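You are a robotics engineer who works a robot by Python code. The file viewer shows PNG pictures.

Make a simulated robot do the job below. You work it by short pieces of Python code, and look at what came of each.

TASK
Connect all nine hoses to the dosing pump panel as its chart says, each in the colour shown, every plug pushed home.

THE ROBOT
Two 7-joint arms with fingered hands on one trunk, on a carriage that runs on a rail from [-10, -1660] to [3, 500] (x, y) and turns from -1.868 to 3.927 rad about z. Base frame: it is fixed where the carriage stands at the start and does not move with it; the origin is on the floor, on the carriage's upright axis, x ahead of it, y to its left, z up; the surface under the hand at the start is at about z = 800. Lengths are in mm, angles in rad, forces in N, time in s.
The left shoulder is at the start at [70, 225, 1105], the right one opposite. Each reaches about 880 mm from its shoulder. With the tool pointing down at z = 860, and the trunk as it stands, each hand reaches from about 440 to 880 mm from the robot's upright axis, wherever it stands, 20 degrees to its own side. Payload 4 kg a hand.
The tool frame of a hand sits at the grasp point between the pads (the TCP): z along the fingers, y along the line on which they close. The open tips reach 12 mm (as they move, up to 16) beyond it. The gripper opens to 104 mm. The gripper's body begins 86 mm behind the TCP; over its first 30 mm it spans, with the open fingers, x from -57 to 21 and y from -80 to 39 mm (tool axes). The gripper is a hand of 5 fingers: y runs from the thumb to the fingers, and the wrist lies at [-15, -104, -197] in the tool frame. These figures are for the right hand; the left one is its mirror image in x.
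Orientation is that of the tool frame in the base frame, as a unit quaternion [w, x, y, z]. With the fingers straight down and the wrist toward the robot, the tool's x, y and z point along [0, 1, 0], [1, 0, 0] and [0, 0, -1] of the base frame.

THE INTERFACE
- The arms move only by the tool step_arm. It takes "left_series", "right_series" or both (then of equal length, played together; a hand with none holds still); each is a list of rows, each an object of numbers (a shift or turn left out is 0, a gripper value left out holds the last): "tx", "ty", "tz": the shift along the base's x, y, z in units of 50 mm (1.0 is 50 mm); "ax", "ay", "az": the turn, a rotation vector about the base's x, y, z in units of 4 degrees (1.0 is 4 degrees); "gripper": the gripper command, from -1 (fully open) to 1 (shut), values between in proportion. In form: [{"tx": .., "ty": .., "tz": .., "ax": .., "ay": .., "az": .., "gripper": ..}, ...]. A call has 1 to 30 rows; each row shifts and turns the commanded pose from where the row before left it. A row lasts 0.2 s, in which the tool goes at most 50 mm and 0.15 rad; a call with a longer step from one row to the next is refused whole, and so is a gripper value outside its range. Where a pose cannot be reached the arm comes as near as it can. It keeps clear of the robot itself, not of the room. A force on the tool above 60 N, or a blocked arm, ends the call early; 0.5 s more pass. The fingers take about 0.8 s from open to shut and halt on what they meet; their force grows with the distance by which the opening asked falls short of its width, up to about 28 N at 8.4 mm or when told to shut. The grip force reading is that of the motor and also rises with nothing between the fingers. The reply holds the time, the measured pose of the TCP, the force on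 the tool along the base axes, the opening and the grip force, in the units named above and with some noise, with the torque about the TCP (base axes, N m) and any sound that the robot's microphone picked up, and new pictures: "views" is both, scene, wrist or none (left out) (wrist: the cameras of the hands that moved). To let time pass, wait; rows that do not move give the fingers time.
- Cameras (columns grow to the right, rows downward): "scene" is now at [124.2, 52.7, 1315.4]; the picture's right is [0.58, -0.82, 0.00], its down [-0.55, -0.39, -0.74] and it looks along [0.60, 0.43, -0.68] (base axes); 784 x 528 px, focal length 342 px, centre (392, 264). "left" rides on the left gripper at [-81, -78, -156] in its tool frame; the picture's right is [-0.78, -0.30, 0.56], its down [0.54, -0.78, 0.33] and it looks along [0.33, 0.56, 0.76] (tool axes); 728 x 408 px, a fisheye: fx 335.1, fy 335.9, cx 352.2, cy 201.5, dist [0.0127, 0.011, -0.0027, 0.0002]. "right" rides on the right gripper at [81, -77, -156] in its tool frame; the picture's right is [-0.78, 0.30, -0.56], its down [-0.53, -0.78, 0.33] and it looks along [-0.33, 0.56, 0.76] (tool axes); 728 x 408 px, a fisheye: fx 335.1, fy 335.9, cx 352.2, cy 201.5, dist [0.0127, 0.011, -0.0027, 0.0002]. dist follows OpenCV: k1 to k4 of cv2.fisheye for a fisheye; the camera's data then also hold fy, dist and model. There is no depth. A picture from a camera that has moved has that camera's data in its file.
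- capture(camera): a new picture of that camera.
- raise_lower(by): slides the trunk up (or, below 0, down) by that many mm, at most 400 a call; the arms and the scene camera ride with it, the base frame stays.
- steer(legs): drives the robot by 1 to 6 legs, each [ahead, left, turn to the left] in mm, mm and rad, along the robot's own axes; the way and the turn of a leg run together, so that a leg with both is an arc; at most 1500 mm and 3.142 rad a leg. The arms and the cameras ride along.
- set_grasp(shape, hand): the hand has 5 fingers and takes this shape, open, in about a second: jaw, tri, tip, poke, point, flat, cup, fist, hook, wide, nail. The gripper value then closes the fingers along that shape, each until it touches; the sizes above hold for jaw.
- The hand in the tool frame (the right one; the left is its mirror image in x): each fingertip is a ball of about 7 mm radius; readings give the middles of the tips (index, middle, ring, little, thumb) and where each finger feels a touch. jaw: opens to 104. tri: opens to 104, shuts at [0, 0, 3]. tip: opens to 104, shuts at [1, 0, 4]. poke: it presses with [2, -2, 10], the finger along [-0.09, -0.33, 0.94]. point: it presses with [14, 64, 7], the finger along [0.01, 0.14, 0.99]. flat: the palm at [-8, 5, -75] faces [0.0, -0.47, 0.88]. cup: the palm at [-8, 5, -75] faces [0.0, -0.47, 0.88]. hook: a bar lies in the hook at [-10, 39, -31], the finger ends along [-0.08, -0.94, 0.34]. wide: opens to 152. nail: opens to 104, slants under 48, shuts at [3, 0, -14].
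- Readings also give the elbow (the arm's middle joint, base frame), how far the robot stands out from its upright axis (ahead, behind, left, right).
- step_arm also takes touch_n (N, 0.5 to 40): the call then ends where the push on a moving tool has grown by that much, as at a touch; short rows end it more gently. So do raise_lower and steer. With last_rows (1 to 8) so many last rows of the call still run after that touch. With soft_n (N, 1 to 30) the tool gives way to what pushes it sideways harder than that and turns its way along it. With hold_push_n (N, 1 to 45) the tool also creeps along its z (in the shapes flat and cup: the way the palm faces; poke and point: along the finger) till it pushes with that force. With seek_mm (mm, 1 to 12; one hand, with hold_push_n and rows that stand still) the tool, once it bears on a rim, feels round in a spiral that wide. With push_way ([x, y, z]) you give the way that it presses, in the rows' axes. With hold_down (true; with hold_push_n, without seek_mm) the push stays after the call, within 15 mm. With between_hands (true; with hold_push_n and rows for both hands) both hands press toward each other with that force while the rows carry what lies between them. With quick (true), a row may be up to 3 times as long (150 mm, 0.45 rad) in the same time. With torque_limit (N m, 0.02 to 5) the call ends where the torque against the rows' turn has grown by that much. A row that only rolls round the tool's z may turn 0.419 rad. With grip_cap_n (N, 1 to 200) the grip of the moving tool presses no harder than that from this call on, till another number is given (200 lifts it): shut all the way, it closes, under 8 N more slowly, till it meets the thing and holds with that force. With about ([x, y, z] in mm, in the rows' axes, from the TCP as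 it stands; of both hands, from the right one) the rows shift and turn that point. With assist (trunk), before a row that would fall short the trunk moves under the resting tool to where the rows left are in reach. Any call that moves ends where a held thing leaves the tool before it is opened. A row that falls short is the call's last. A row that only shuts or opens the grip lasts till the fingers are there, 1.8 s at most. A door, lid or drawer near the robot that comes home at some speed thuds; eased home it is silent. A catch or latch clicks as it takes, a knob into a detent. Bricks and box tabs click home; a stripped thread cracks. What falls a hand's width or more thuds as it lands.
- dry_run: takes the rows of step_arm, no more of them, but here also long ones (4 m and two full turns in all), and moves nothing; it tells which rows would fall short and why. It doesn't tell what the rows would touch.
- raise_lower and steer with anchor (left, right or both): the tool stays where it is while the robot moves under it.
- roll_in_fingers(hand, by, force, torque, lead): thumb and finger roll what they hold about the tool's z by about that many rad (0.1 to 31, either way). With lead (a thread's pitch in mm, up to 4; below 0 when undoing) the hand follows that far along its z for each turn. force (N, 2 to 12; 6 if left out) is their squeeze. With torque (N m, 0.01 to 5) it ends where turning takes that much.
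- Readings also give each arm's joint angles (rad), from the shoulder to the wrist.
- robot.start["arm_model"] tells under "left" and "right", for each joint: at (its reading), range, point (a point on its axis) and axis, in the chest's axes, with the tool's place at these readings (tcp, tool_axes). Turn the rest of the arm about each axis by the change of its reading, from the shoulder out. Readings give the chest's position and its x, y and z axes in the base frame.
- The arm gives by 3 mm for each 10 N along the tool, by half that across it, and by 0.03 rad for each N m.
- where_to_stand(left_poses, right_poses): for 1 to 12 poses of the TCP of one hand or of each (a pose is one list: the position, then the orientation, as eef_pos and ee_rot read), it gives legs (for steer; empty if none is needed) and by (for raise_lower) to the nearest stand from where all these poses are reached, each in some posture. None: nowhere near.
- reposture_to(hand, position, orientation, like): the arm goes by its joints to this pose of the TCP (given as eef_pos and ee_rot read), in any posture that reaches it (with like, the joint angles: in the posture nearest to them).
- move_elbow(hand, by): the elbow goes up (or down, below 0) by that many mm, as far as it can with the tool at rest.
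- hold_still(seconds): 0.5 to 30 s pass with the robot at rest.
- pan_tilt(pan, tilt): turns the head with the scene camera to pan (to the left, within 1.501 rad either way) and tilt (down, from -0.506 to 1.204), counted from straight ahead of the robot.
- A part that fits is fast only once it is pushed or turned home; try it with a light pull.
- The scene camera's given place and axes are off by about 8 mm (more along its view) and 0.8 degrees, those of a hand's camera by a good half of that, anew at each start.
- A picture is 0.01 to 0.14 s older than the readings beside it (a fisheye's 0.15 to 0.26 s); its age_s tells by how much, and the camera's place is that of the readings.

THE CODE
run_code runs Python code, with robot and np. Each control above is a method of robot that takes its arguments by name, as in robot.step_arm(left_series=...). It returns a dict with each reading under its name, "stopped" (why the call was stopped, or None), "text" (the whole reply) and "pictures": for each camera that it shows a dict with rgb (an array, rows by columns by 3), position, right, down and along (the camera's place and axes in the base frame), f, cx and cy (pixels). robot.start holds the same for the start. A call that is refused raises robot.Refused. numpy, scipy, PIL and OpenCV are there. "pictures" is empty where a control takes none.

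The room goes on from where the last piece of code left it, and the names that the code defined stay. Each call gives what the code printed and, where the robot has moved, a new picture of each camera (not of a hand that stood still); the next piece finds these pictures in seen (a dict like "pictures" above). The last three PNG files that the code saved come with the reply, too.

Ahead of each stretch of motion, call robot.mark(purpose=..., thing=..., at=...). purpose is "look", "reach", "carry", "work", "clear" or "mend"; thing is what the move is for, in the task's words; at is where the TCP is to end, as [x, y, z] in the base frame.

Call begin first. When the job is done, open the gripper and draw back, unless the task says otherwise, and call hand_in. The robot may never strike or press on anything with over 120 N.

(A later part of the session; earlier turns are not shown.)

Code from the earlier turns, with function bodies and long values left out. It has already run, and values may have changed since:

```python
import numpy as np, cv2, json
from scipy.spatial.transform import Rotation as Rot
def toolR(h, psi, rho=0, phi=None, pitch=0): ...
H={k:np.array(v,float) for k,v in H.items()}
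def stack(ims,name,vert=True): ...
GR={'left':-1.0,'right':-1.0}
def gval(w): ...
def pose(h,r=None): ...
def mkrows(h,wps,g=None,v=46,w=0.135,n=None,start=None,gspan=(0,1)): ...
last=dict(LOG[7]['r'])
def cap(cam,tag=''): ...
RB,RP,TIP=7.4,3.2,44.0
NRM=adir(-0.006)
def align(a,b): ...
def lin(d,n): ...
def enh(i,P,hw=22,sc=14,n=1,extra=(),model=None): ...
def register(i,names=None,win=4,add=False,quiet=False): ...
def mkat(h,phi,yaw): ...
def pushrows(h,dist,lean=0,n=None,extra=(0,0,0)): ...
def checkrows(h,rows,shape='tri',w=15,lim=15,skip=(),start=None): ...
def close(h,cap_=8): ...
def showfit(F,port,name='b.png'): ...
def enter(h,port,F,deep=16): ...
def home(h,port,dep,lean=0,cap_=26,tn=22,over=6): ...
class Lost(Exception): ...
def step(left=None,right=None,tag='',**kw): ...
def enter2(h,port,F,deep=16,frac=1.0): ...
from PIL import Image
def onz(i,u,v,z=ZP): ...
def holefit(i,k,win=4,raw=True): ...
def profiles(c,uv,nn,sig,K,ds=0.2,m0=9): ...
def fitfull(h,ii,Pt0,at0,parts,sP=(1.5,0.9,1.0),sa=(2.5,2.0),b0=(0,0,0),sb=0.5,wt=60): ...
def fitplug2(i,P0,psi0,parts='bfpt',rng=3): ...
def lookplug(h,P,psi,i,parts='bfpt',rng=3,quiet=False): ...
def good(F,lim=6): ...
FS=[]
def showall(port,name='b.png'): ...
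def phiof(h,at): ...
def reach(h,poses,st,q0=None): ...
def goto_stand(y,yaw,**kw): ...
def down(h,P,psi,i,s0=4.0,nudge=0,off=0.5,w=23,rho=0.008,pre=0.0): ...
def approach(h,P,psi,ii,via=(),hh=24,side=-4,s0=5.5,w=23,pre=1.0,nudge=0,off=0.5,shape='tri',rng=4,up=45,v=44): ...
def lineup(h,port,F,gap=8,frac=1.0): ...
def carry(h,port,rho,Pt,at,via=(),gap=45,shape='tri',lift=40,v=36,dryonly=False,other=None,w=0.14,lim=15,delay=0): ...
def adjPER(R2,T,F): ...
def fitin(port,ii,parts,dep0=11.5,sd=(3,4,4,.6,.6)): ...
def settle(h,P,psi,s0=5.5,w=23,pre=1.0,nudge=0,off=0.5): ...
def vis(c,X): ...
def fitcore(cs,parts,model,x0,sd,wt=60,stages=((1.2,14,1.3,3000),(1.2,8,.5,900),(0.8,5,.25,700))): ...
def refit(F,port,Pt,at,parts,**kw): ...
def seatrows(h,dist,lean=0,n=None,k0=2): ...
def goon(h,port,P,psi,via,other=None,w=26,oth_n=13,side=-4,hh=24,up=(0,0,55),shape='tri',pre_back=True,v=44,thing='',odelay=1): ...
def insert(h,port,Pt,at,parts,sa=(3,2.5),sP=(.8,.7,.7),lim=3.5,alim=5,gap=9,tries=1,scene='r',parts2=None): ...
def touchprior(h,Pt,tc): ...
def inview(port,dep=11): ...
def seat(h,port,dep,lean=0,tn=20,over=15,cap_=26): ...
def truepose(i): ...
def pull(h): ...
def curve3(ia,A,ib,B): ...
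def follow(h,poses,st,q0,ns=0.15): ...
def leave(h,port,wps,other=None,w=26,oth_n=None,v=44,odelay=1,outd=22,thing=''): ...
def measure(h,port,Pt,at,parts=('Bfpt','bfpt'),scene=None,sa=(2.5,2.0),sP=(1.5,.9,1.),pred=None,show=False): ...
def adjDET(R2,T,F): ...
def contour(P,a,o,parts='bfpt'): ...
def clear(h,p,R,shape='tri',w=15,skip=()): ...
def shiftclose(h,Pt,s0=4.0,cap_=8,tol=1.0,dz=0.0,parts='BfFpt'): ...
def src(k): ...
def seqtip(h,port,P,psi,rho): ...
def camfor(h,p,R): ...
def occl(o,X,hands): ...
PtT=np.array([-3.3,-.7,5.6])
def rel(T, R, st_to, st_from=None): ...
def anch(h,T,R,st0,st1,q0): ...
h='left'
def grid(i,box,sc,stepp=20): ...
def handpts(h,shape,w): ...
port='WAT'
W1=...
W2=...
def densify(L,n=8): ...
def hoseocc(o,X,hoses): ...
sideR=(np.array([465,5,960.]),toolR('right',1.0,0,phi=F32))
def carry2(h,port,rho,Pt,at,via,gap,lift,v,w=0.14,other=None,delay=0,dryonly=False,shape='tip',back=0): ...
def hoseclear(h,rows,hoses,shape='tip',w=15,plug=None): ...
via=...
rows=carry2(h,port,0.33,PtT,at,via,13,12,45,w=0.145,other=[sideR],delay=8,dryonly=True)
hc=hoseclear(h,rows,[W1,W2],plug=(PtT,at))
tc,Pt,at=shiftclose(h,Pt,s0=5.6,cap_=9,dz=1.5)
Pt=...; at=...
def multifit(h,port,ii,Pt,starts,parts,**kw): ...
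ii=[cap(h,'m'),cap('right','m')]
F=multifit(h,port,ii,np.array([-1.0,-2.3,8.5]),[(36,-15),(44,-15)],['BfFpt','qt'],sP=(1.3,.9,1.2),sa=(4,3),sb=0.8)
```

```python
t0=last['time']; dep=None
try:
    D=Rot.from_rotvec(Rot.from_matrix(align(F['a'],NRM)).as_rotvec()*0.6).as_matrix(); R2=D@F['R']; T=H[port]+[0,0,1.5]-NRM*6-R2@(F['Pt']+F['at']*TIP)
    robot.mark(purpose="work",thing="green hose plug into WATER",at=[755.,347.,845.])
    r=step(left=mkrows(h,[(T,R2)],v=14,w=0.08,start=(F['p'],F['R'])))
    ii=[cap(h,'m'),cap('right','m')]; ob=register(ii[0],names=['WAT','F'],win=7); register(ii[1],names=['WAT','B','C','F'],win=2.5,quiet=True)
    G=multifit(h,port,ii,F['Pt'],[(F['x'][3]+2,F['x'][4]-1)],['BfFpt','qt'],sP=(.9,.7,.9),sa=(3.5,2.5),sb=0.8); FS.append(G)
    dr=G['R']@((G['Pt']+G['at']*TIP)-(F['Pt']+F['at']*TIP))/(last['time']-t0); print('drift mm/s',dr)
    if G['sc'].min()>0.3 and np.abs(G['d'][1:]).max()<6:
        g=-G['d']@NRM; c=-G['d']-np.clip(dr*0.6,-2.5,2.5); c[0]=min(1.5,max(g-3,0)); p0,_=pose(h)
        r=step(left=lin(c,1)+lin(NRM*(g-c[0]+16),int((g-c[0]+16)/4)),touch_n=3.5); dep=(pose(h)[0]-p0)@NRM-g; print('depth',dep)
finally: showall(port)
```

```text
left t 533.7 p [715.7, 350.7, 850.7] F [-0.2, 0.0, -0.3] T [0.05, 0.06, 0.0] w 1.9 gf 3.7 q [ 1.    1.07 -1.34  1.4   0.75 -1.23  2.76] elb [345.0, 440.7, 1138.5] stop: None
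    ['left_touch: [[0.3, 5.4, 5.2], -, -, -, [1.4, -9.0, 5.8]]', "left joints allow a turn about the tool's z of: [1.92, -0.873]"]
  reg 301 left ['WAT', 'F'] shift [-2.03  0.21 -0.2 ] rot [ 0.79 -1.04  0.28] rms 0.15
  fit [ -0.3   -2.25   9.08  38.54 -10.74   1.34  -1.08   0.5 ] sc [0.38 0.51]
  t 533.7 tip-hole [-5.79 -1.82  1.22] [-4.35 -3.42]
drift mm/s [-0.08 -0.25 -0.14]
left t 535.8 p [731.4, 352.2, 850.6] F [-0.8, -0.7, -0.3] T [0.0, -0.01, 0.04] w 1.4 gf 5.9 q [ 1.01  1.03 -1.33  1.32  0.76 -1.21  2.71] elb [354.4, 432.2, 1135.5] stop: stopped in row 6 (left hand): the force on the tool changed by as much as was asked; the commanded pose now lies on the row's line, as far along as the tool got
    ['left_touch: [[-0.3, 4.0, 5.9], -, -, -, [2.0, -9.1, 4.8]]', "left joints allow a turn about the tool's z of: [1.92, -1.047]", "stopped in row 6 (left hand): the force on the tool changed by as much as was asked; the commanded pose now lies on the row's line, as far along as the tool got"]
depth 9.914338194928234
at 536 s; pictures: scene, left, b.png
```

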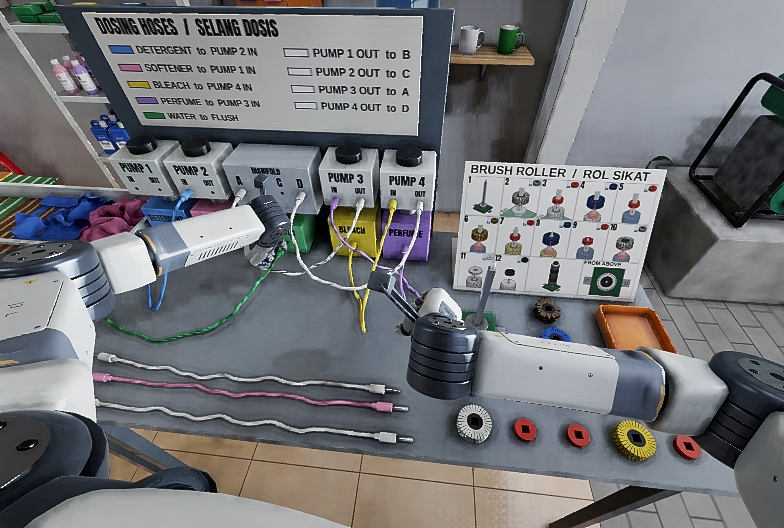

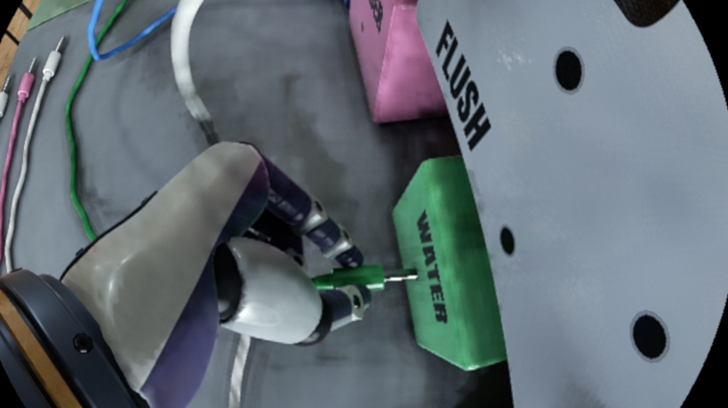

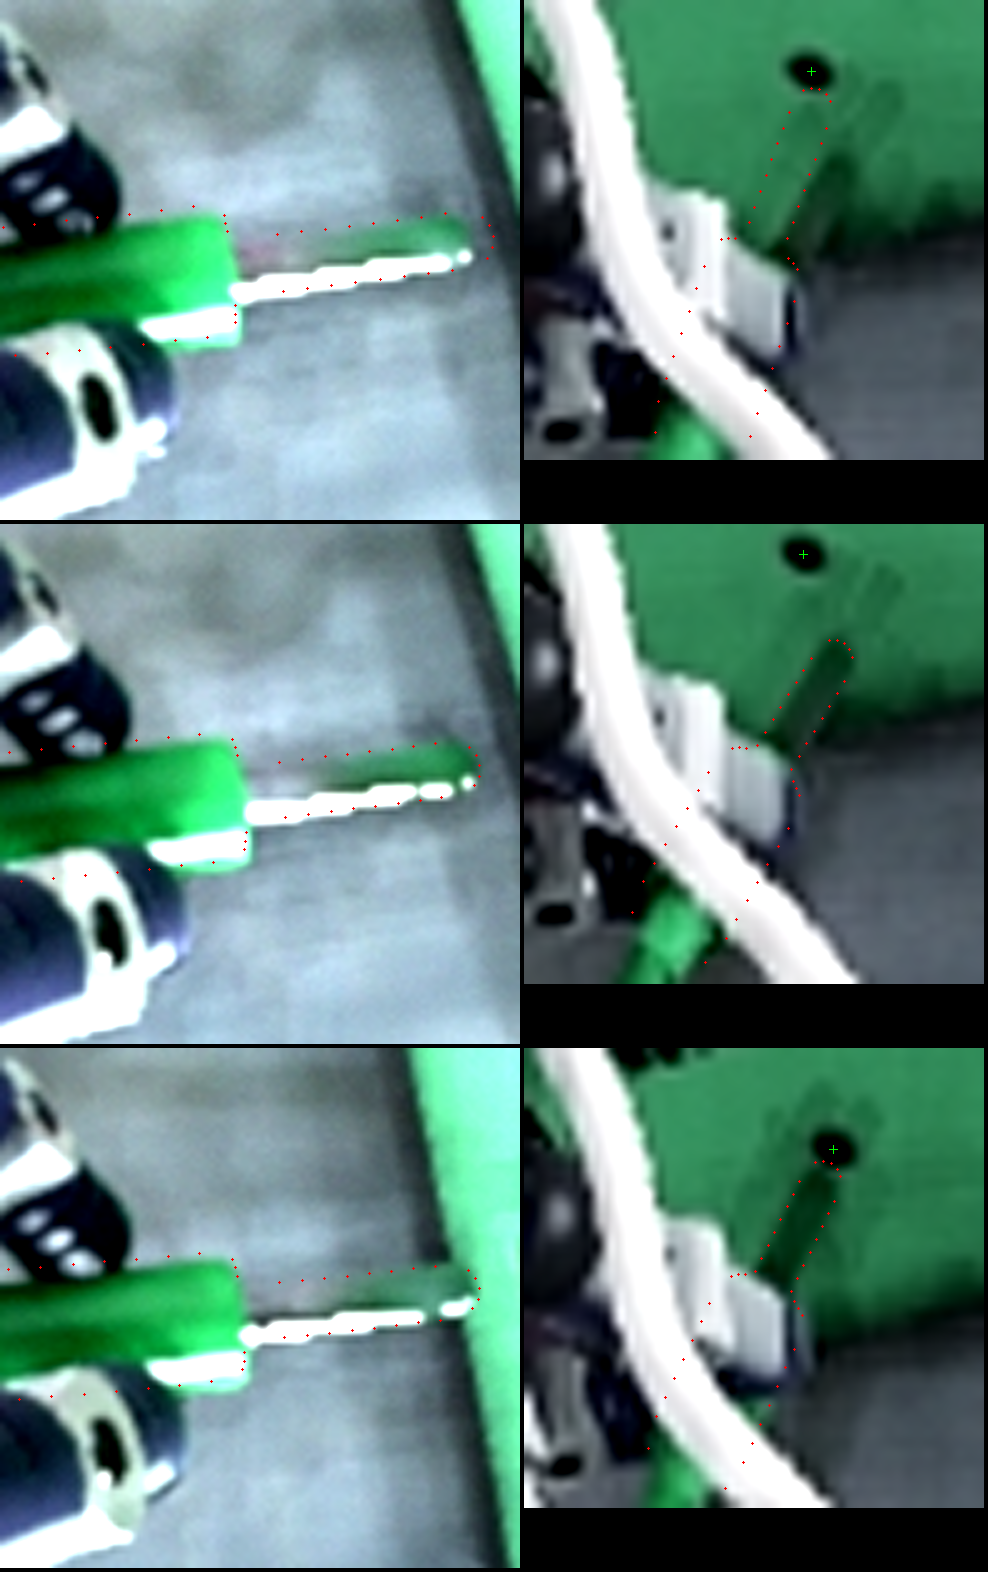

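```python
i1=cap(h,'in'); register(i1,names=['F','B','C'],win=6); p,R=truepose(i1)
Fx=fitfull(h,[i1],G['Pt'],G['at'],['Bf'],sP=(1,.8,.5),sa=(2,2)); print('plug',Fx['P'],'hand',p,pose(h)[0])
pt=(p+pose(h)[0]+G['b'])/2; Pn=H[port]-NRM*34+[0,0.6,0.6]
Rn=toolR(h,-0.006,0.33,np.radians(36)); Tn=Pn-Rn@np.array([-3.2,-0.8,5.3]); print(Tn-pt)
GR[h]=gval(21); rows=[dict(gripper=gval(21))]+mkrows(h,[(Tn,Rn)],v=5,w=0.06,start=(pt,R))
r=step(left=rows); i2=cap(h,'in'); register(i2,names=['F','B','C'],win=6); p,R=truepose(i2)
Fx=fitfull(h,[i2],R.T@(Pn-p),R.T@NRM,['bf'],sP=(1.5,1.5,.7),sa=(2,3)); print('plug',Fx['P'],Fx['a'])
i3=cap('right','in'); register(i3,names=['B','C','F'],win=2.5,quiet=True)
stack([enh(i2,Fx['P']+NRM*10,45,6,model=(Fx['P'],Fx['a'])),enh(i3,Pn+NRM*10,26,10,model=(Pn,NRM))],'a.png',False)
```

```text
reg 303 left ['F'] shift [-1.48  0.4  -0.82] rot [ 0.   -0.25  0.03] rms 0.02
  fit [  0.82  -2.08   9.03  38.92 -10.54  -0.     0.     0.01] sc [0.33]
plug [736.29 349.21 842.59] hand [731.72 353.28 849.59] [731.4 352.2 850.6]
[-1.1  -4.85 -7.14]
left t 538.4 p [731.1, 347.5, 844.0] F [0.2, -0.4, 0.9] T [0.06, 0.09, -0.01] w 19.9 gf 0.0 q [ 0.96  1.07 -1.34  1.38  0.66 -1.08  2.73] elb [341.5, 441.0, 1132.0] stop: None
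    ["left joints allow a turn about the tool's z of: [1.571, -1.396]"]
  reg 304 left ['F'] shift [-0.37  0.01 -0.31] rot [-0.02 -0.07  0.01] rms 0.01
  fit [-3.17  1.86  5.6  36.01 -4.37 -0.   -0.01  0.02] sc [0.38]
plug [736.69 350.14 840.43] [ 1.   -0.07  0.03]
at 538 s; pictures: scene, left, a.png
```

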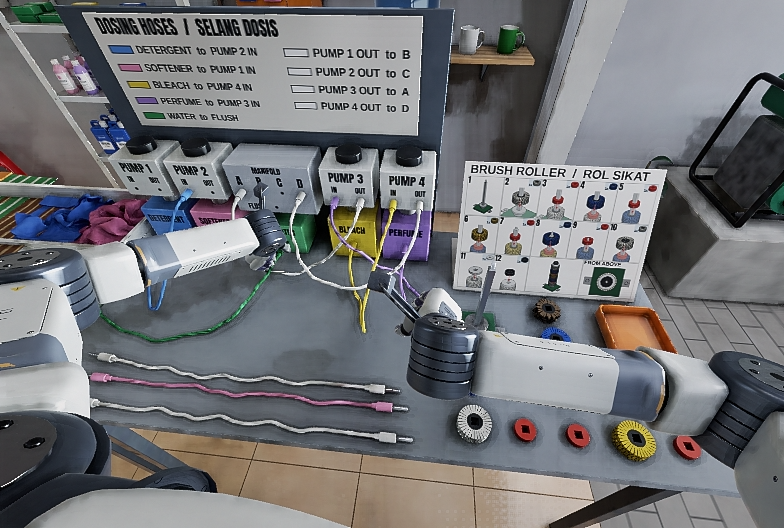

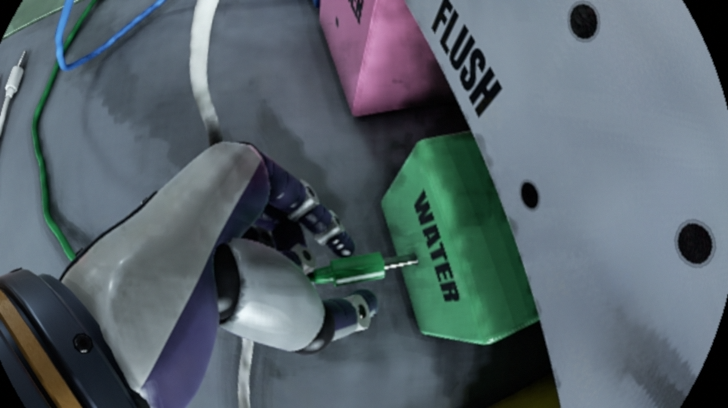

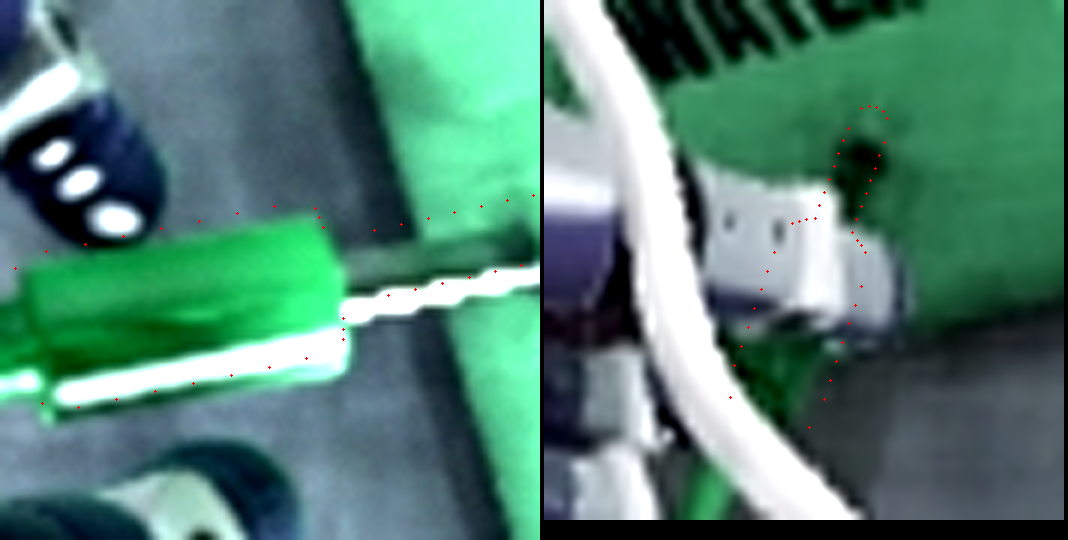

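```python
r=step(left=[dict(gripper=1.0,ty=0.012,tx=0.02)],grip_cap_n=9); tc=r['left_touch']; print(tc,r['left_fingertips'])
if tc[0] and tc[4] and 2.0<(tc[0][2]+tc[4][2])/2<5.2:
    sn=seat(h,port,11,lean=2,tn=20,over=16,cap_=28)
    if sn: pf=pull(h)
inview(port,30)
```

```text
left t 539.8 p [730.6, 349.1, 844.0] F [-0.9, -1.5, -0.4] T [0.04, 0.02, 0.05] w 5.6 gf 8.8 q [ 0.96  1.07 -1.34  1.37  0.66 -1.08  2.73] elb [341.5, 441.0, 1132.0] stop: None
    ['left_touch: [[-1.5, 7.0, 4.4], -, -, -, [0.0, -8.4, 3.9]]', "left joints allow a turn about the tool's z of: [1.571, -1.396]"]
[[-1.5, 7.0, 4.4], None, None, None, [0.0, -8.4, 3.9]] [[-2.5, 11.2, 4.4], [8.1, -2.8, -53.2], [24.1, -7.3, -60.6], [34.9, -7.6, -66.7], [0.3, -13.0, 3.0]]
left t 541.4 p [738.9, 350.5, 843.3] F [-5.0, -1.1, 2.8] T [0.0, 0.03, 0.14] w 4.0 gf 27.7 q [ 0.96  1.04 -1.32  1.33  0.66 -1.08  2.72] elb [344.5, 436.1, 1128.3] stop: stopped in row 6 (left hand): the force on the tool changed by as much as was asked; the commanded pose now lies on the row's line, as far along as the tool got
    ['left_touch: [[-0.7, 6.7, 4.7], -, -, -, [6.7, -7.3, 1.8]]', "left joints allow a turn about the tool's z of: [1.571, -1.571]", "stopped in row 6 (left hand): the force on the tool changed by as much as was asked; the commanded pose now lies on the row's line, as far along as the tool got"]
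  no snap
at 541 s; pictures: scene, left, a.png
```

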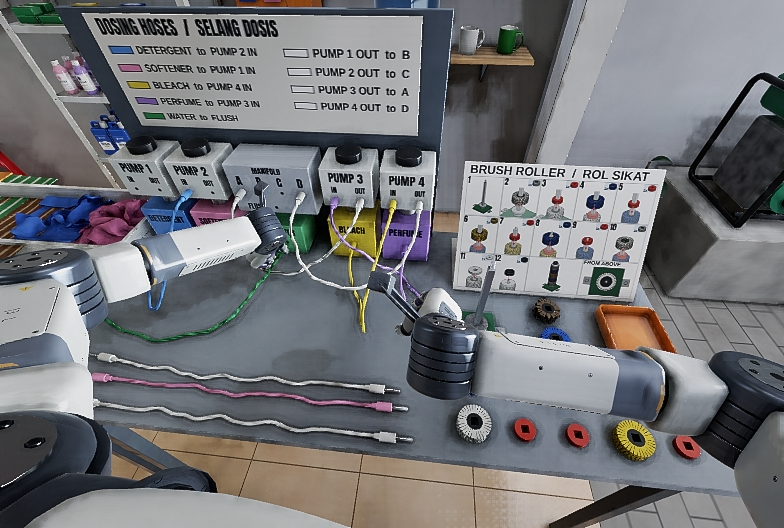

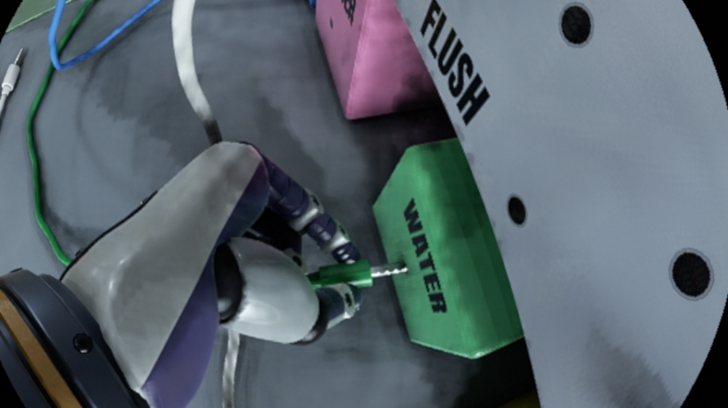

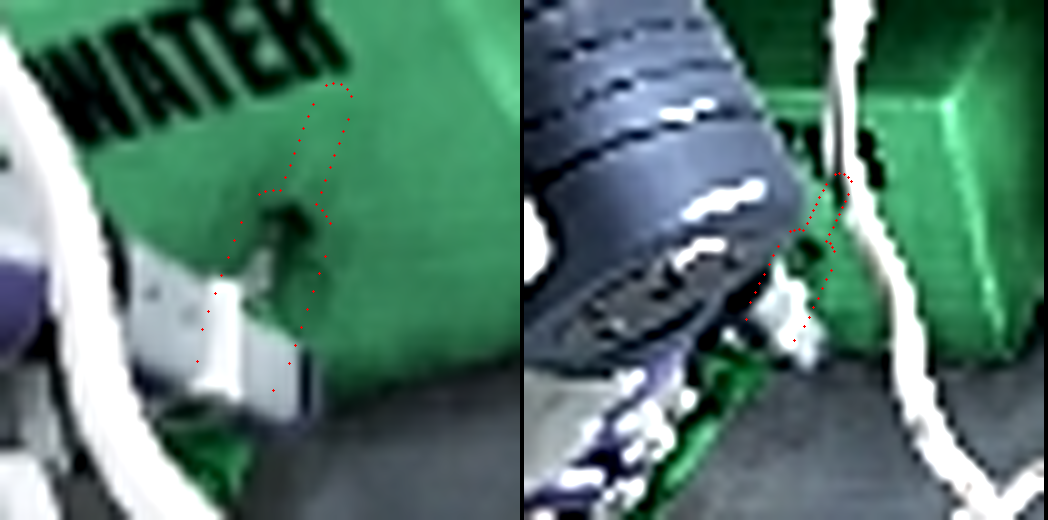

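```python
i2=cap(h,'jam'); register(i2,names=['F','B','C'],win=6); p,R=truepose(i2); print(p,pose(h)[0])
im=enh(i2,H[port]-NRM*25,50,8,extra=[H[port]-NRM*d for d in (0,10,20,30,40,50)]); Image.fromarray(im).save('a.png')
im2=enh(304,H[port]-NRM*25,50,8,extra=[H[port]-NRM*d for d in (0,10,20,30,40,50)]); im3=enh(303,H[port]-NRM*25,50,8,extra=[H[port]-NRM*d for d in (0,10,20,30,40,50)]); stack([im3,im2],'b.png',False)
for k in (303,304,i2): print(k,fitin(port,[k],['bf'],dep0=9,sd=(2,5,1.5,.5,.3))[:2])
```

```text
reg 308 left ['F'] shift [0.04 0.63 0.1 ] rot [ 0.08 -0.02 -0.04] rms 0.01
[738.5  351.51 842.24] [738.9 350.5 843.3]
  in port: depth,tilt y,z,off [ 9.97 -5.09  0.24 -0.08 -0.03] [0.33]
303 (array([736.94, 348.11, 840.42]), array([ 1.  , -0.09,  0.  ]))
  in port: depth,tilt y,z,off [ 9.24 -5.36 -0.37 -0.01  0.08] [0.43]
304 (array([736.23, 348.41, 840.89]), array([ 1.  , -0.1 , -0.01]))
  in port: depth,tilt y,z,off [ 9.4  -5.57  0.02  0.13 -0.01] [0.3]
308 (array([736.4 , 348.66, 840.57]), array([ 0.99, -0.1 ,  0.  ]))
at 541 s; pictures: a.png, b.png
```

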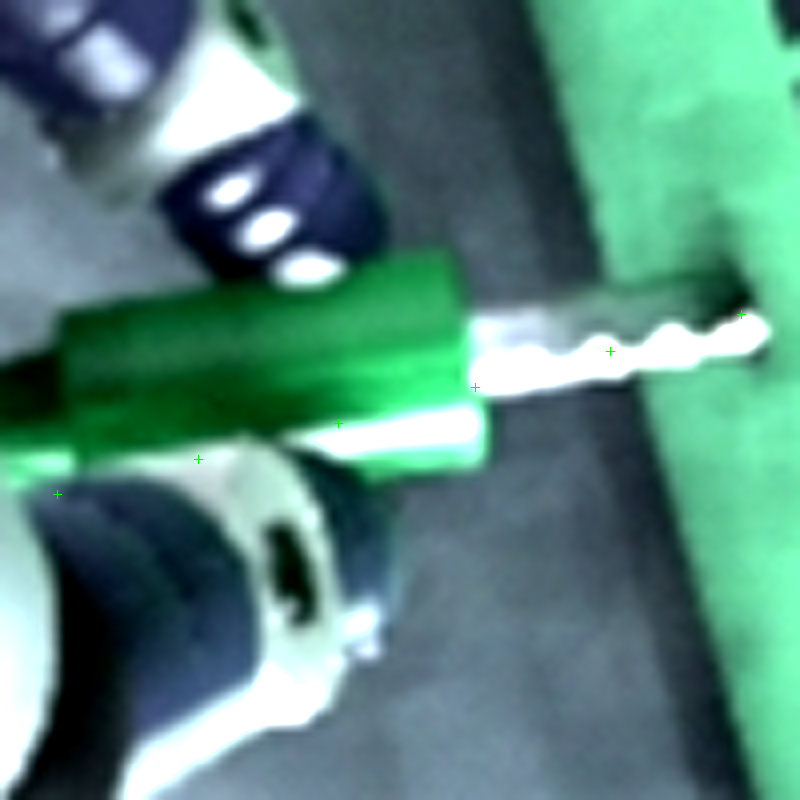

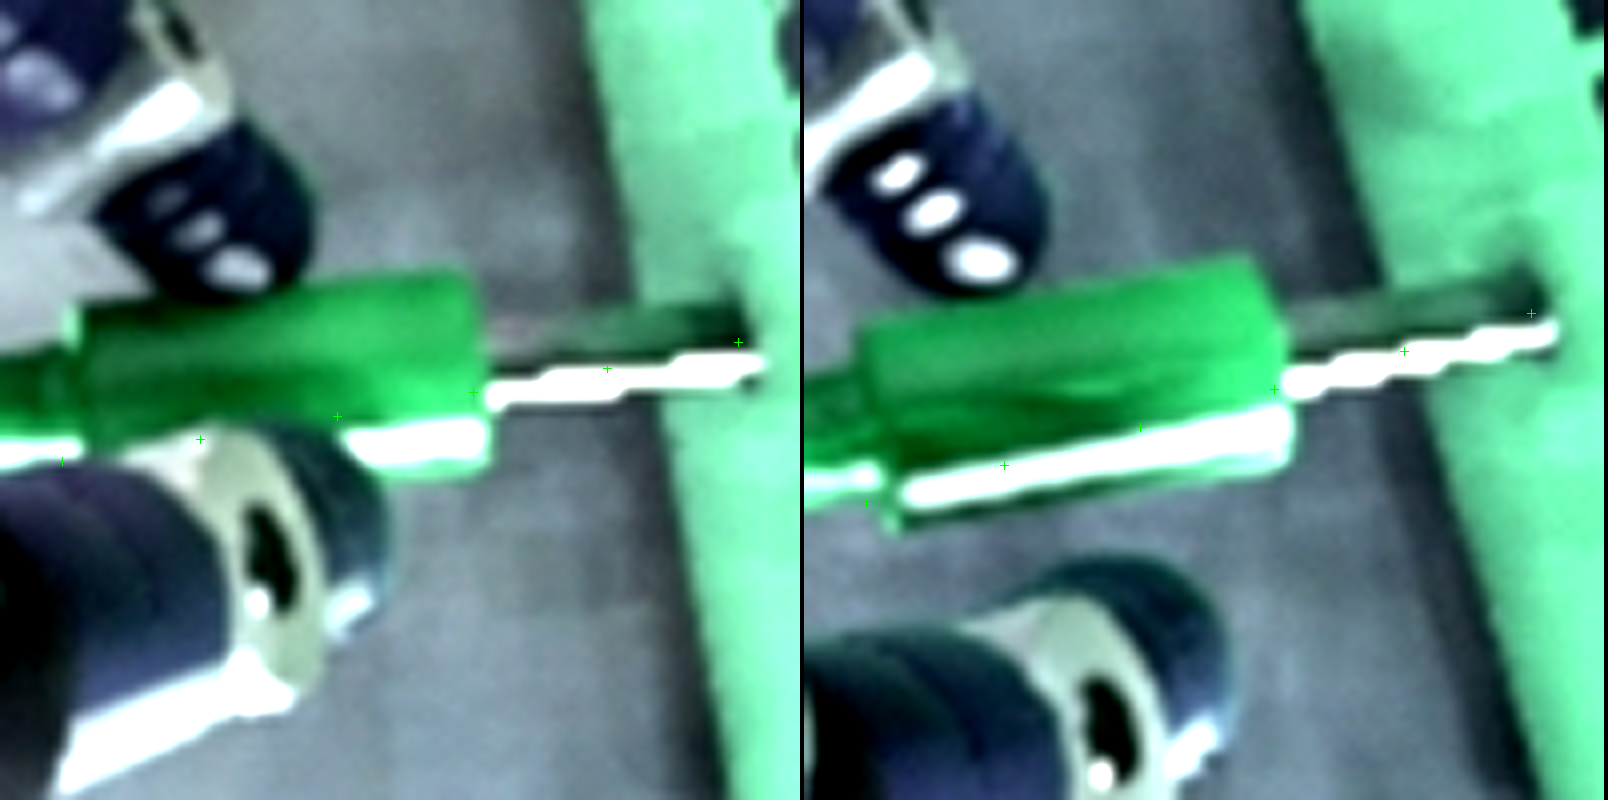

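```python
r=step(left=lin(np.array([-2.2,-4.2,0.3]),2)+[dict(gripper=1.0)]*2,grip_cap_n=14); print(r['left_mean force'],r['left_fingertips'])
i2=cap(h,'jam'); register(i2,names=['F','B','C'],win=6); p,R=truepose(i2); print(p)
i3=cap('right','in'); register(i3,names=['B','C','F'],win=2.5,quiet=True); i4=cap('scene','in'); register(i4,win=2.5,quiet=True)
Pp,ap,x=fitin(port,[i2],['bf'],dep0=9.4,sd=(1.5,4,1.5,.5,.3)); print(Pp,R.T@(Pp-p))
ex=[H[port]-NRM*d for d in (0,10,20,30,40,50,60,70)]
stack([enh(i2,H[port]-NRM*25,50,5,extra=ex),enh(i3,H[port]-NRM*30,22,12,n=4,extra=ex),enh(i4,H[port]-NRM*30,22,12,n=4,extra=ex)],'a.png',False)
```

```text
left t 542.7 p [736.7, 350.0, 843.0] F [-4.3, 0.8, 1.6] T [0.02, 0.04, 0.11] w 3.6 gf 14.7 q [ 0.96  1.04 -1.32  1.34  0.65 -1.09  2.73] elb [344.6, 434.7, 1130.9] stop: None
    ['left_mean force: [-3.71, 1.35, 2.46]', 'left_touch: [[-1.9, 6.8, 5.2], -, -, -, [4.2, -6.8, 3.0]]', 'right_mean force: [-0.05, -0.01, 0.11]', "left joints allow a turn about the tool's z of: [1.571, -1.396]"]
[-3.71, 1.35, 2.46] [[-3.1, 10.9, 4.5], [7.8, -2.3, -58.2], [25.5, -3.8, -65.1], [36.6, -6.7, -70.3], [4.3, -11.9, 2.5]]
  reg 309 left ['F'] shift [-0.62  0.44 -0.44] rot [ 0.02 -0.12 -0.01] rms 0.01
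[737.35 350.04 841.65]
  in port: depth,tilt y,z,off [10.16 -7.23  0.01  0.34 -0.02] [0.38]
[737.27 349.75 840.57] [0.73 0.07 0.85]
at 543 s; pictures: scene, a.png
```

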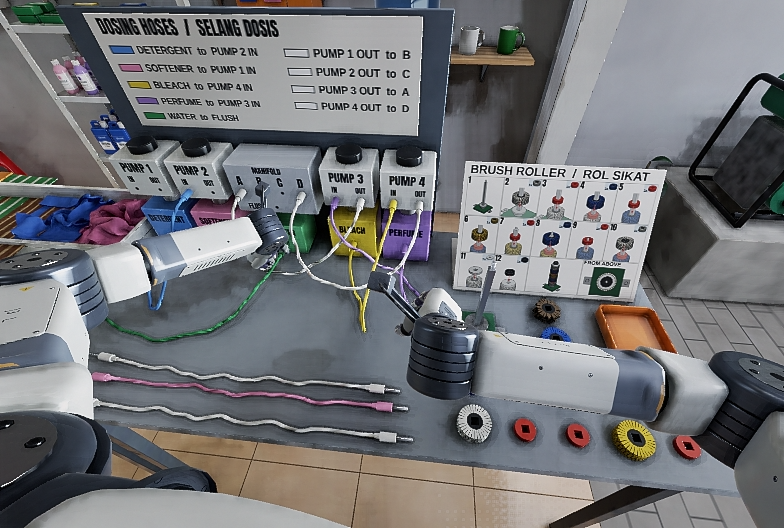

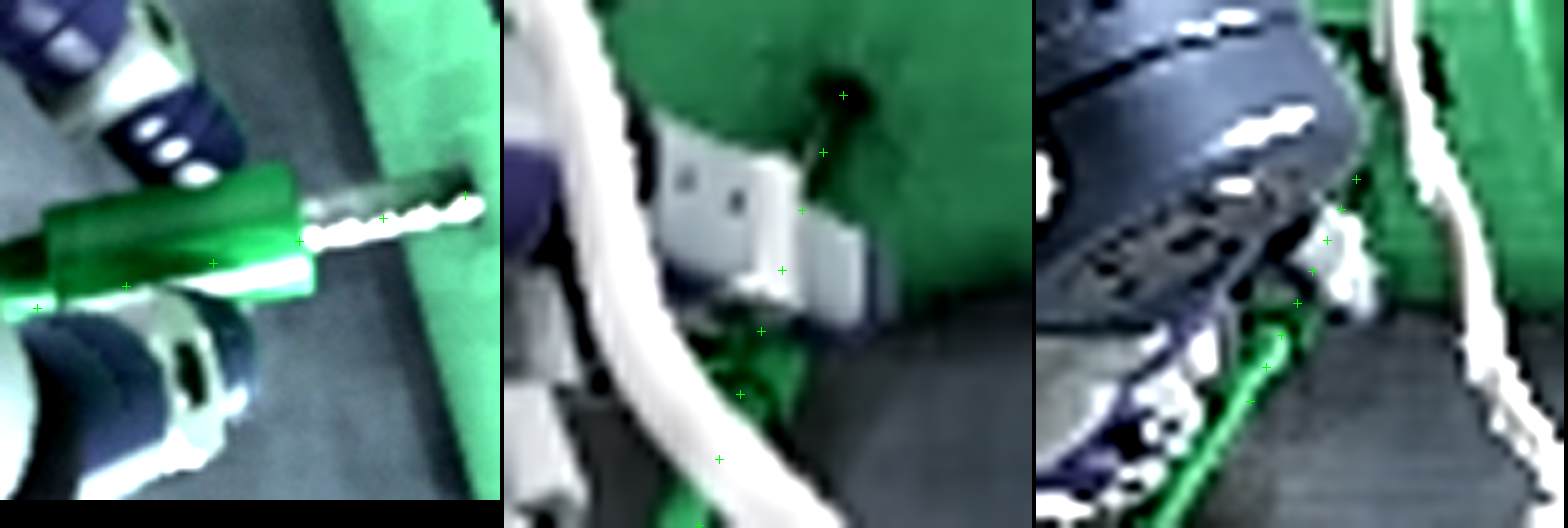

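```python
r=step(left=lin(np.array([-3.2,-2.6,4.5]),3)+[dict(gripper=1.0)]*2,grip_cap_n=12); print(r['left_mean force'],r['left_fingertips'])
def look_in():
    global i2,i3,i4,Pp,ap,p,R
    i2=cap(h,'jam'); register(i2,names=['F','B','C'],win=6); p,R=truepose(i2); print(p)
    i3=cap('right','in'); register(i3,names=['B','C','F'],win=2.5,quiet=True); i4=cap('scene','in'); register(i4,win=2.5,quiet=True)
    Pp,ap,x=fitin(port,[i2],['bf'],dep0=9.4,sd=(1.5,4,1.5,.5,.3)); print(Pp,R.T@(Pp-p))
    stack([enh(i2,H[port]-NRM*25,50,5,extra=ex),enh(i3,H[port]-NRM*30,22,12,n=4,extra=ex),enh(i4,H[port]-NRM*30,22,12,n=4,extra=ex)],'a.png',False)
look_in()
```

```text
left t 543.8 p [737.0, 343.7, 844.8] F [1.9, 1.3, -0.7] T [0.06, 0.0, 0.0] w 2.5 gf 12.2 q [ 0.96  1.05 -1.32  1.36  0.65 -1.1   2.73] elb [341.4, 438.9, 1132.8] stop: None
    ['left_mean force: [1.68, 0.9, -0.17]', 'left_touch: [[-0.9, 7.6, 5.1], -, -, -, [3.1, -7.1, 3.1]]', 'right_mean force: [0.17, -0.32, -0.01]', "left joints allow a turn about the tool's z of: [1.571, -1.396]"]
[1.68, 0.9, -0.17] [[0.5, 11.7, 5.0], [7.8, -2.3, -58.2], [25.5, -3.8, -65.1], [36.6, -6.7, -70.3], [2.8, -12.1, 3.6]]
  no holes in 312
[737.95 344.07 845.43]
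  in port: depth,tilt y,z,off [12.81 -1.5  -0.31  0.43 -0.  ] [0.26]
[739.64 346.41 840.76] [0.8  3.71 3.97]
at 544 s; pictures: scene, left, a.png
```

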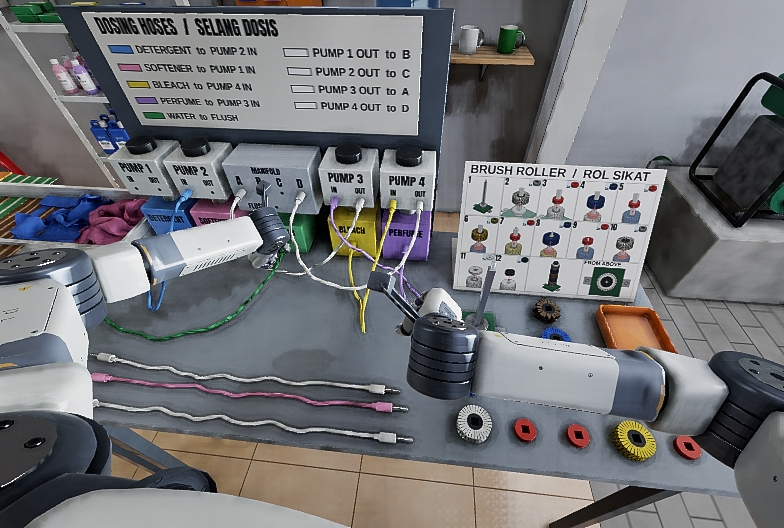

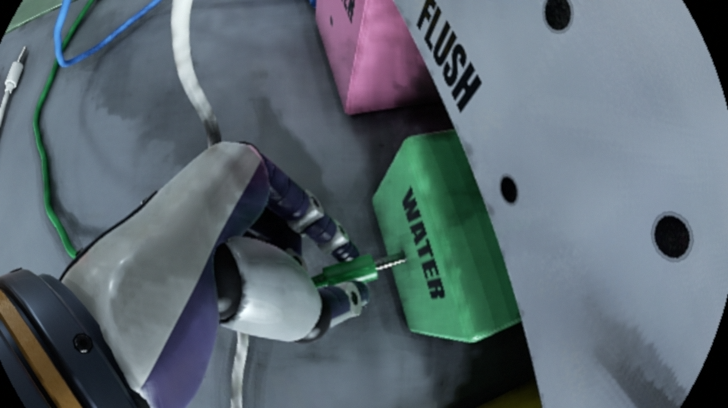

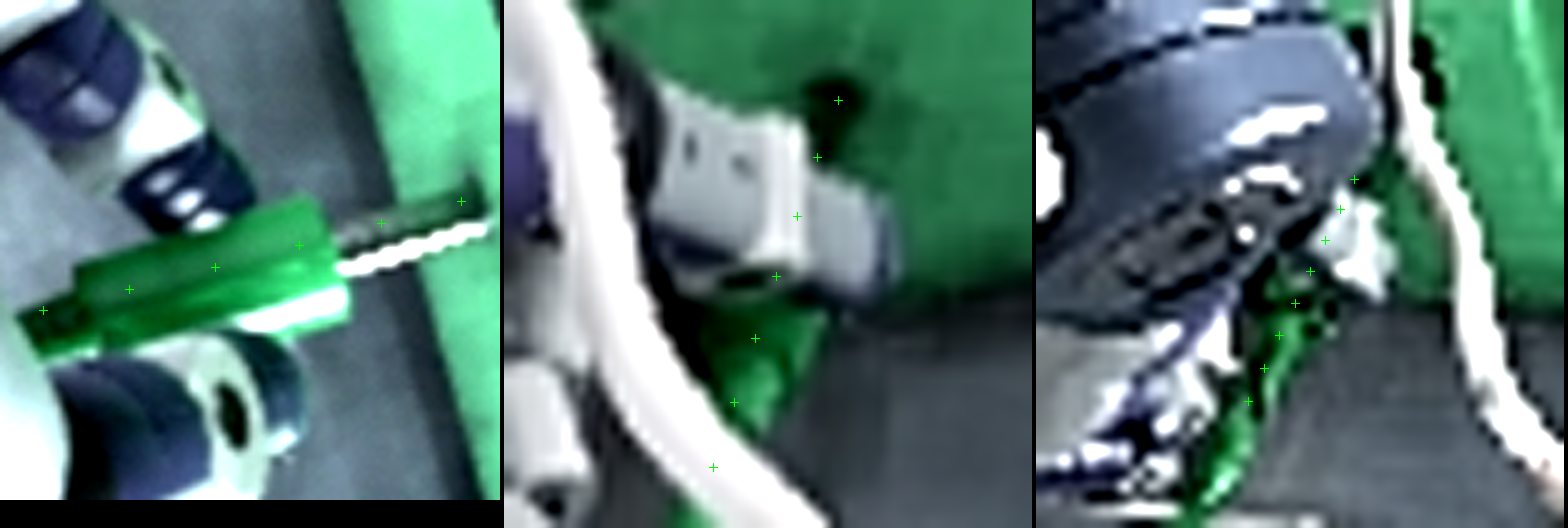

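```python
rows=lin(np.array([1.5,3.0,-0.2]),1)+pushrows(h,31,0,n=7)
r=step(left=rows,touch_n=19,grip_cap_n=28); sn='snap' in r['text']; print(sn,r['left_fingertips'])
if sn: pf=pull(h)
inview(port,30)
```

```text
left t 545.5 p [743.9, 349.0, 843.5] F [-5.6, -0.3, 1.7] T [0.0, 0.06, 0.12] w 2.1 gf 28.0 q [ 0.96  1.03 -1.31  1.31  0.67 -1.1   2.7 ] elb [349.0, 430.6, 1127.8] stop: stopped in row 6 (left hand): the force on the tool changed by as much as was asked; the commanded pose now lies on the row's line, as far along as the tool got
    ['left_touch: [[-0.8, 6.9, 5.7], -, -, -, [6.2, -7.4, 3.3]]', "left joints allow a turn about the tool's z of: [1.571, -1.745]", "stopped in row 6 (left hand): the force on the tool changed by as much as was asked; the commanded pose now lies on the row's line, as far along as the tool got"]
False [[-1.3, 10.4, 4.6], [7.8, -2.3, -58.2], [25.5, -3.8, -65.1], [36.6, -6.7, -70.3], [6.2, -10.6, 3.7]]
at 546 s; pictures: scene, left, a.png
```

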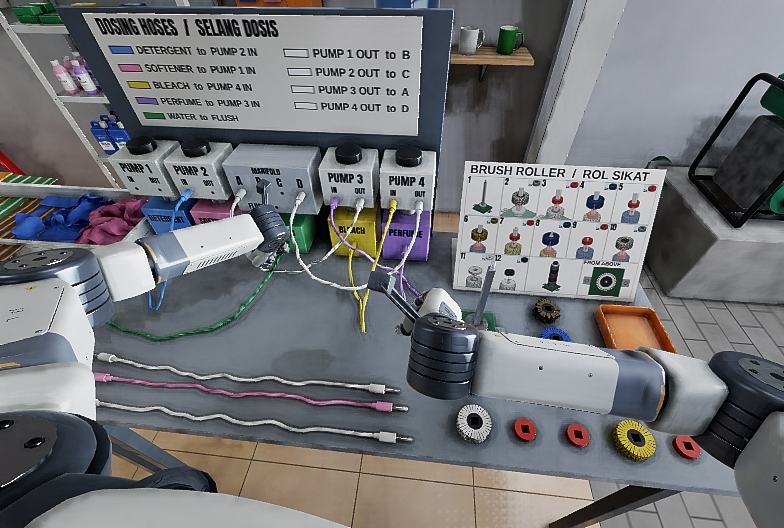

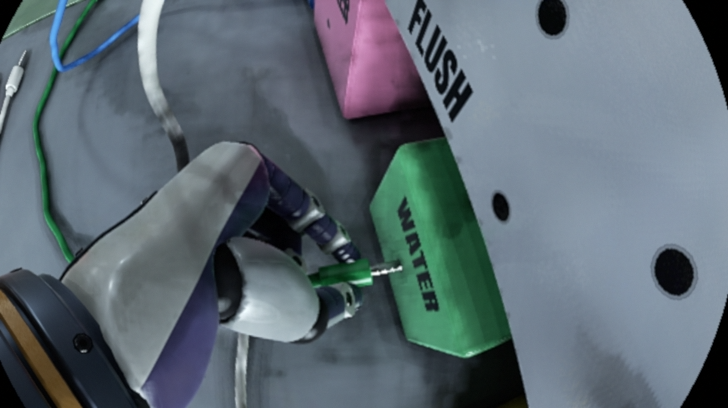

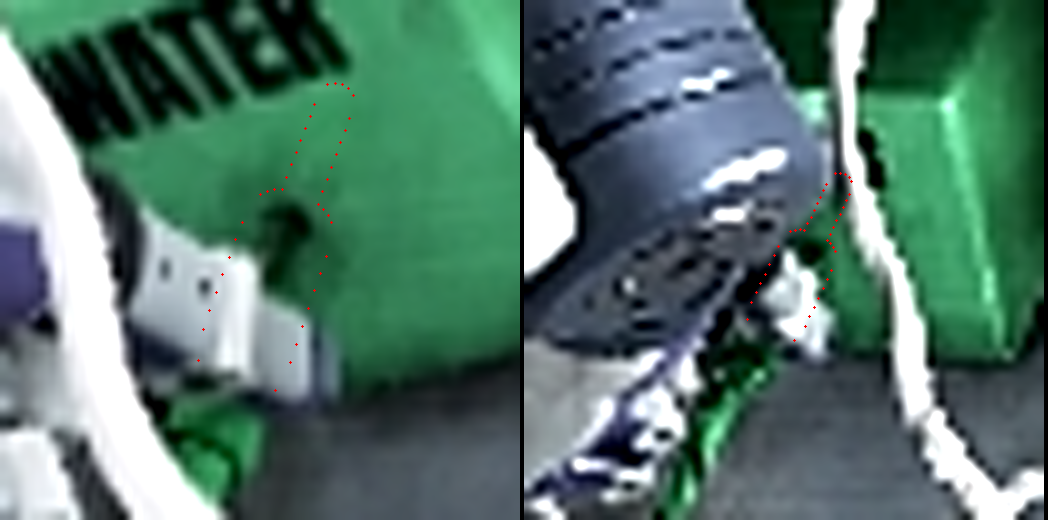

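```python
rows=[dict(tx=0.3/50,ty=-1.2/50,tz=0.7/50,az=0.5,gripper=1.0)]*4+[dict(tx=2.5/50,gripper=1.0)]*5
r=step(left=rows,touch_n=8,grip_cap_n=17); sn='snap' in r['text']; print(sn,r['left_fingertips'])
look_in()
```

```text
left t 547.9 p [750.2, 346.9, 845.8] F [-2.4, 1.7, 0.8] T [0.01, 0.03, 0.05] w 1.6 gf 17.1 q [ 0.98  0.96 -1.28  1.25  0.65 -1.21  2.79] elb [361.5, 410.0, 1121.9] stop: stopped in row 9 (left hand): the force on the tool changed by as much as was asked; the commanded pose now lies on the row's line, as far along as the tool got
    ['left_touch: [[0.1, 8.7, 5.3], -, -, -, [6.4, -6.2, 3.0]]', "left joints allow a turn about the tool's z of: [1.92, -1.571]", "stopped in row 9 (left hand): the force on the tool changed by as much as was asked; the commanded pose now lies on the row's line, as far along as the tool got"]
False [[-0.7, 11.4, 5.4], [7.8, -2.3, -58.2], [25.5, -3.8, -65.1], [36.6, -6.7, -70.3], [7.5, -11.4, 2.4]]
  no holes in 317
[749.39 344.85 844.46]
  in port: depth,tilt y,z,off [ 8.11 -0.15 -0.87 -0.12  0.06] [0.31]
[734.93 345.17 841.2 ] [12.91  3.54 -6.38]
at 548 s; pictures: scene, left, a.png
```

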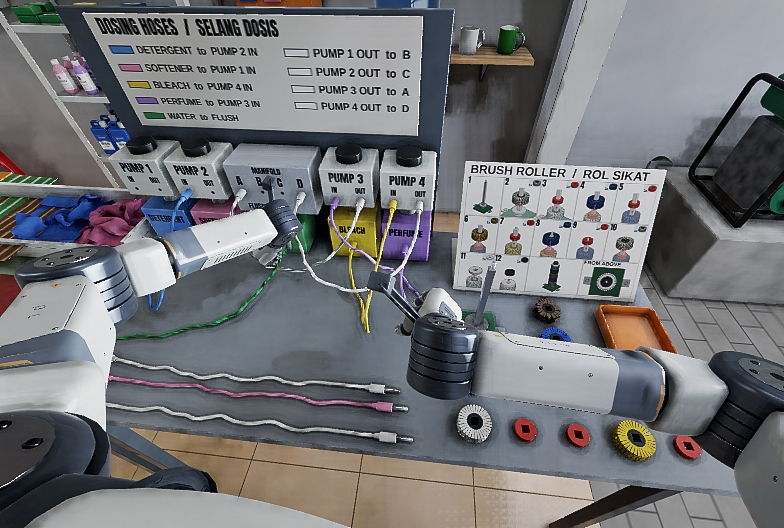

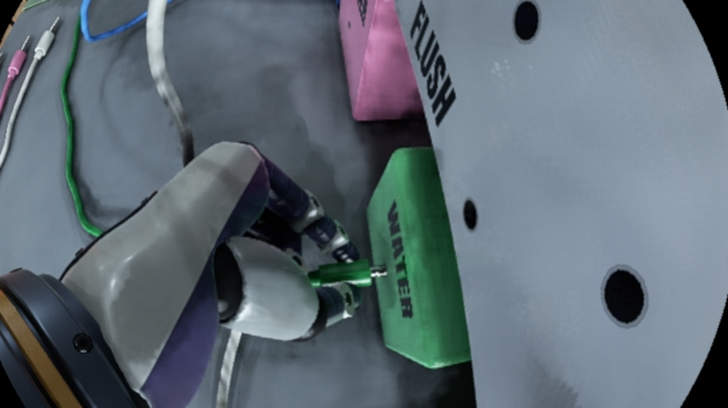

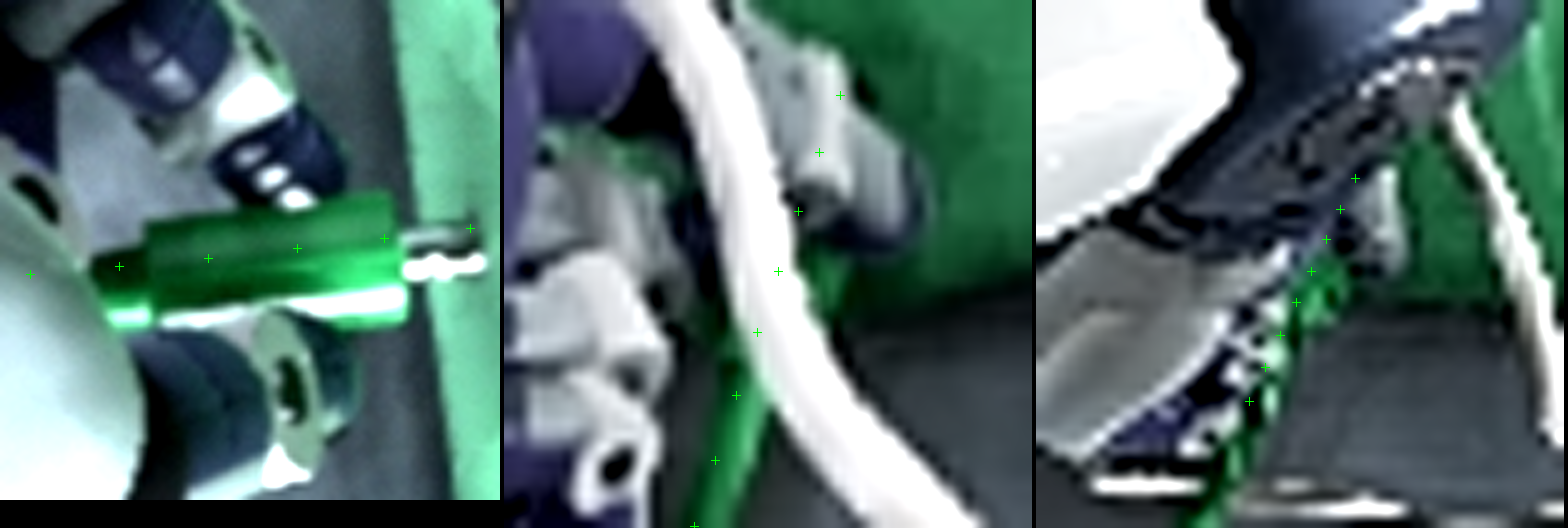

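```python
r=step(left=[dict(tx=4.0/50,ty=-0.15/50,gripper=1.0)]*6,touch_n=16,grip_cap_n=24); sn='snap' in r['text']; print(sn,r['left_fingertips'])
if sn: pf=pull(h)
i2=cap(h,'in'); register(i2,names=['F','B','C'],win=8); Image.fromarray(enh(i2,H[port]-NRM*25,50,8,extra=ex)).save('a.png')
```

```text
left t 549.9 p [760.8, 346.4, 845.2] F [-6.1, -0.8, 2.4] T [-0.02, 0.05, 0.16] w 1.1 gf 24.1 q [ 0.99  0.92 -1.26  1.17  0.66 -1.21  2.74] elb [371.5, 404.0, 1116.1] stop: stopped in row 6 (left hand): the force on the tool changed by as much as was asked; the commanded pose now lies on the row's line, as far along as the tool got
    ['left_touch: [[-0.7, 6.4, 5.1], -, -, -, [8.0, -6.5, 2.0]]', "left joints allow a turn about the tool's z of: [1.92, -1.571]", 'heard: snap', "stopped in row 6 (left hand): the force on the tool changed by as much as was asked; the commanded pose now lies on the row's line, as far along as the tool got"]
True [[-0.7, 11.4, 5.4], [7.8, -2.3, -58.2], [25.5, -3.8, -65.1], [36.6, -6.7, -70.3], [9.4, -10.2, 1.8]]
left t 551.1 p [759.1, 347.1, 844.2] F [4.5, 0.4, 3.2] T [0.0, -0.01, 0.08] w 1.1 gf 24.0 q [ 0.98  0.93 -1.26  1.2   0.65 -1.21  2.76] elb [370.0, 405.4, 1119.1] stop: None
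    ['left_mean force: [3.47, 1.4, 2.93]', 'left_touch: [[-0.5, 6.5, 5.2], -, -, -, [7.0, -6.1, 2.8]]', 'right_mean force: [-0.11, -0.22, -0.16]', "left joints allow a turn about the tool's z of: [1.92, -1.571]"]
  pull force 3.5
  reg 320 left ['F'] shift [-1.37  0.02 -0.53] rot [-0.03 -0.19  0.02] rms 0.02
at 551 s; pictures: scene, left, a.png
```

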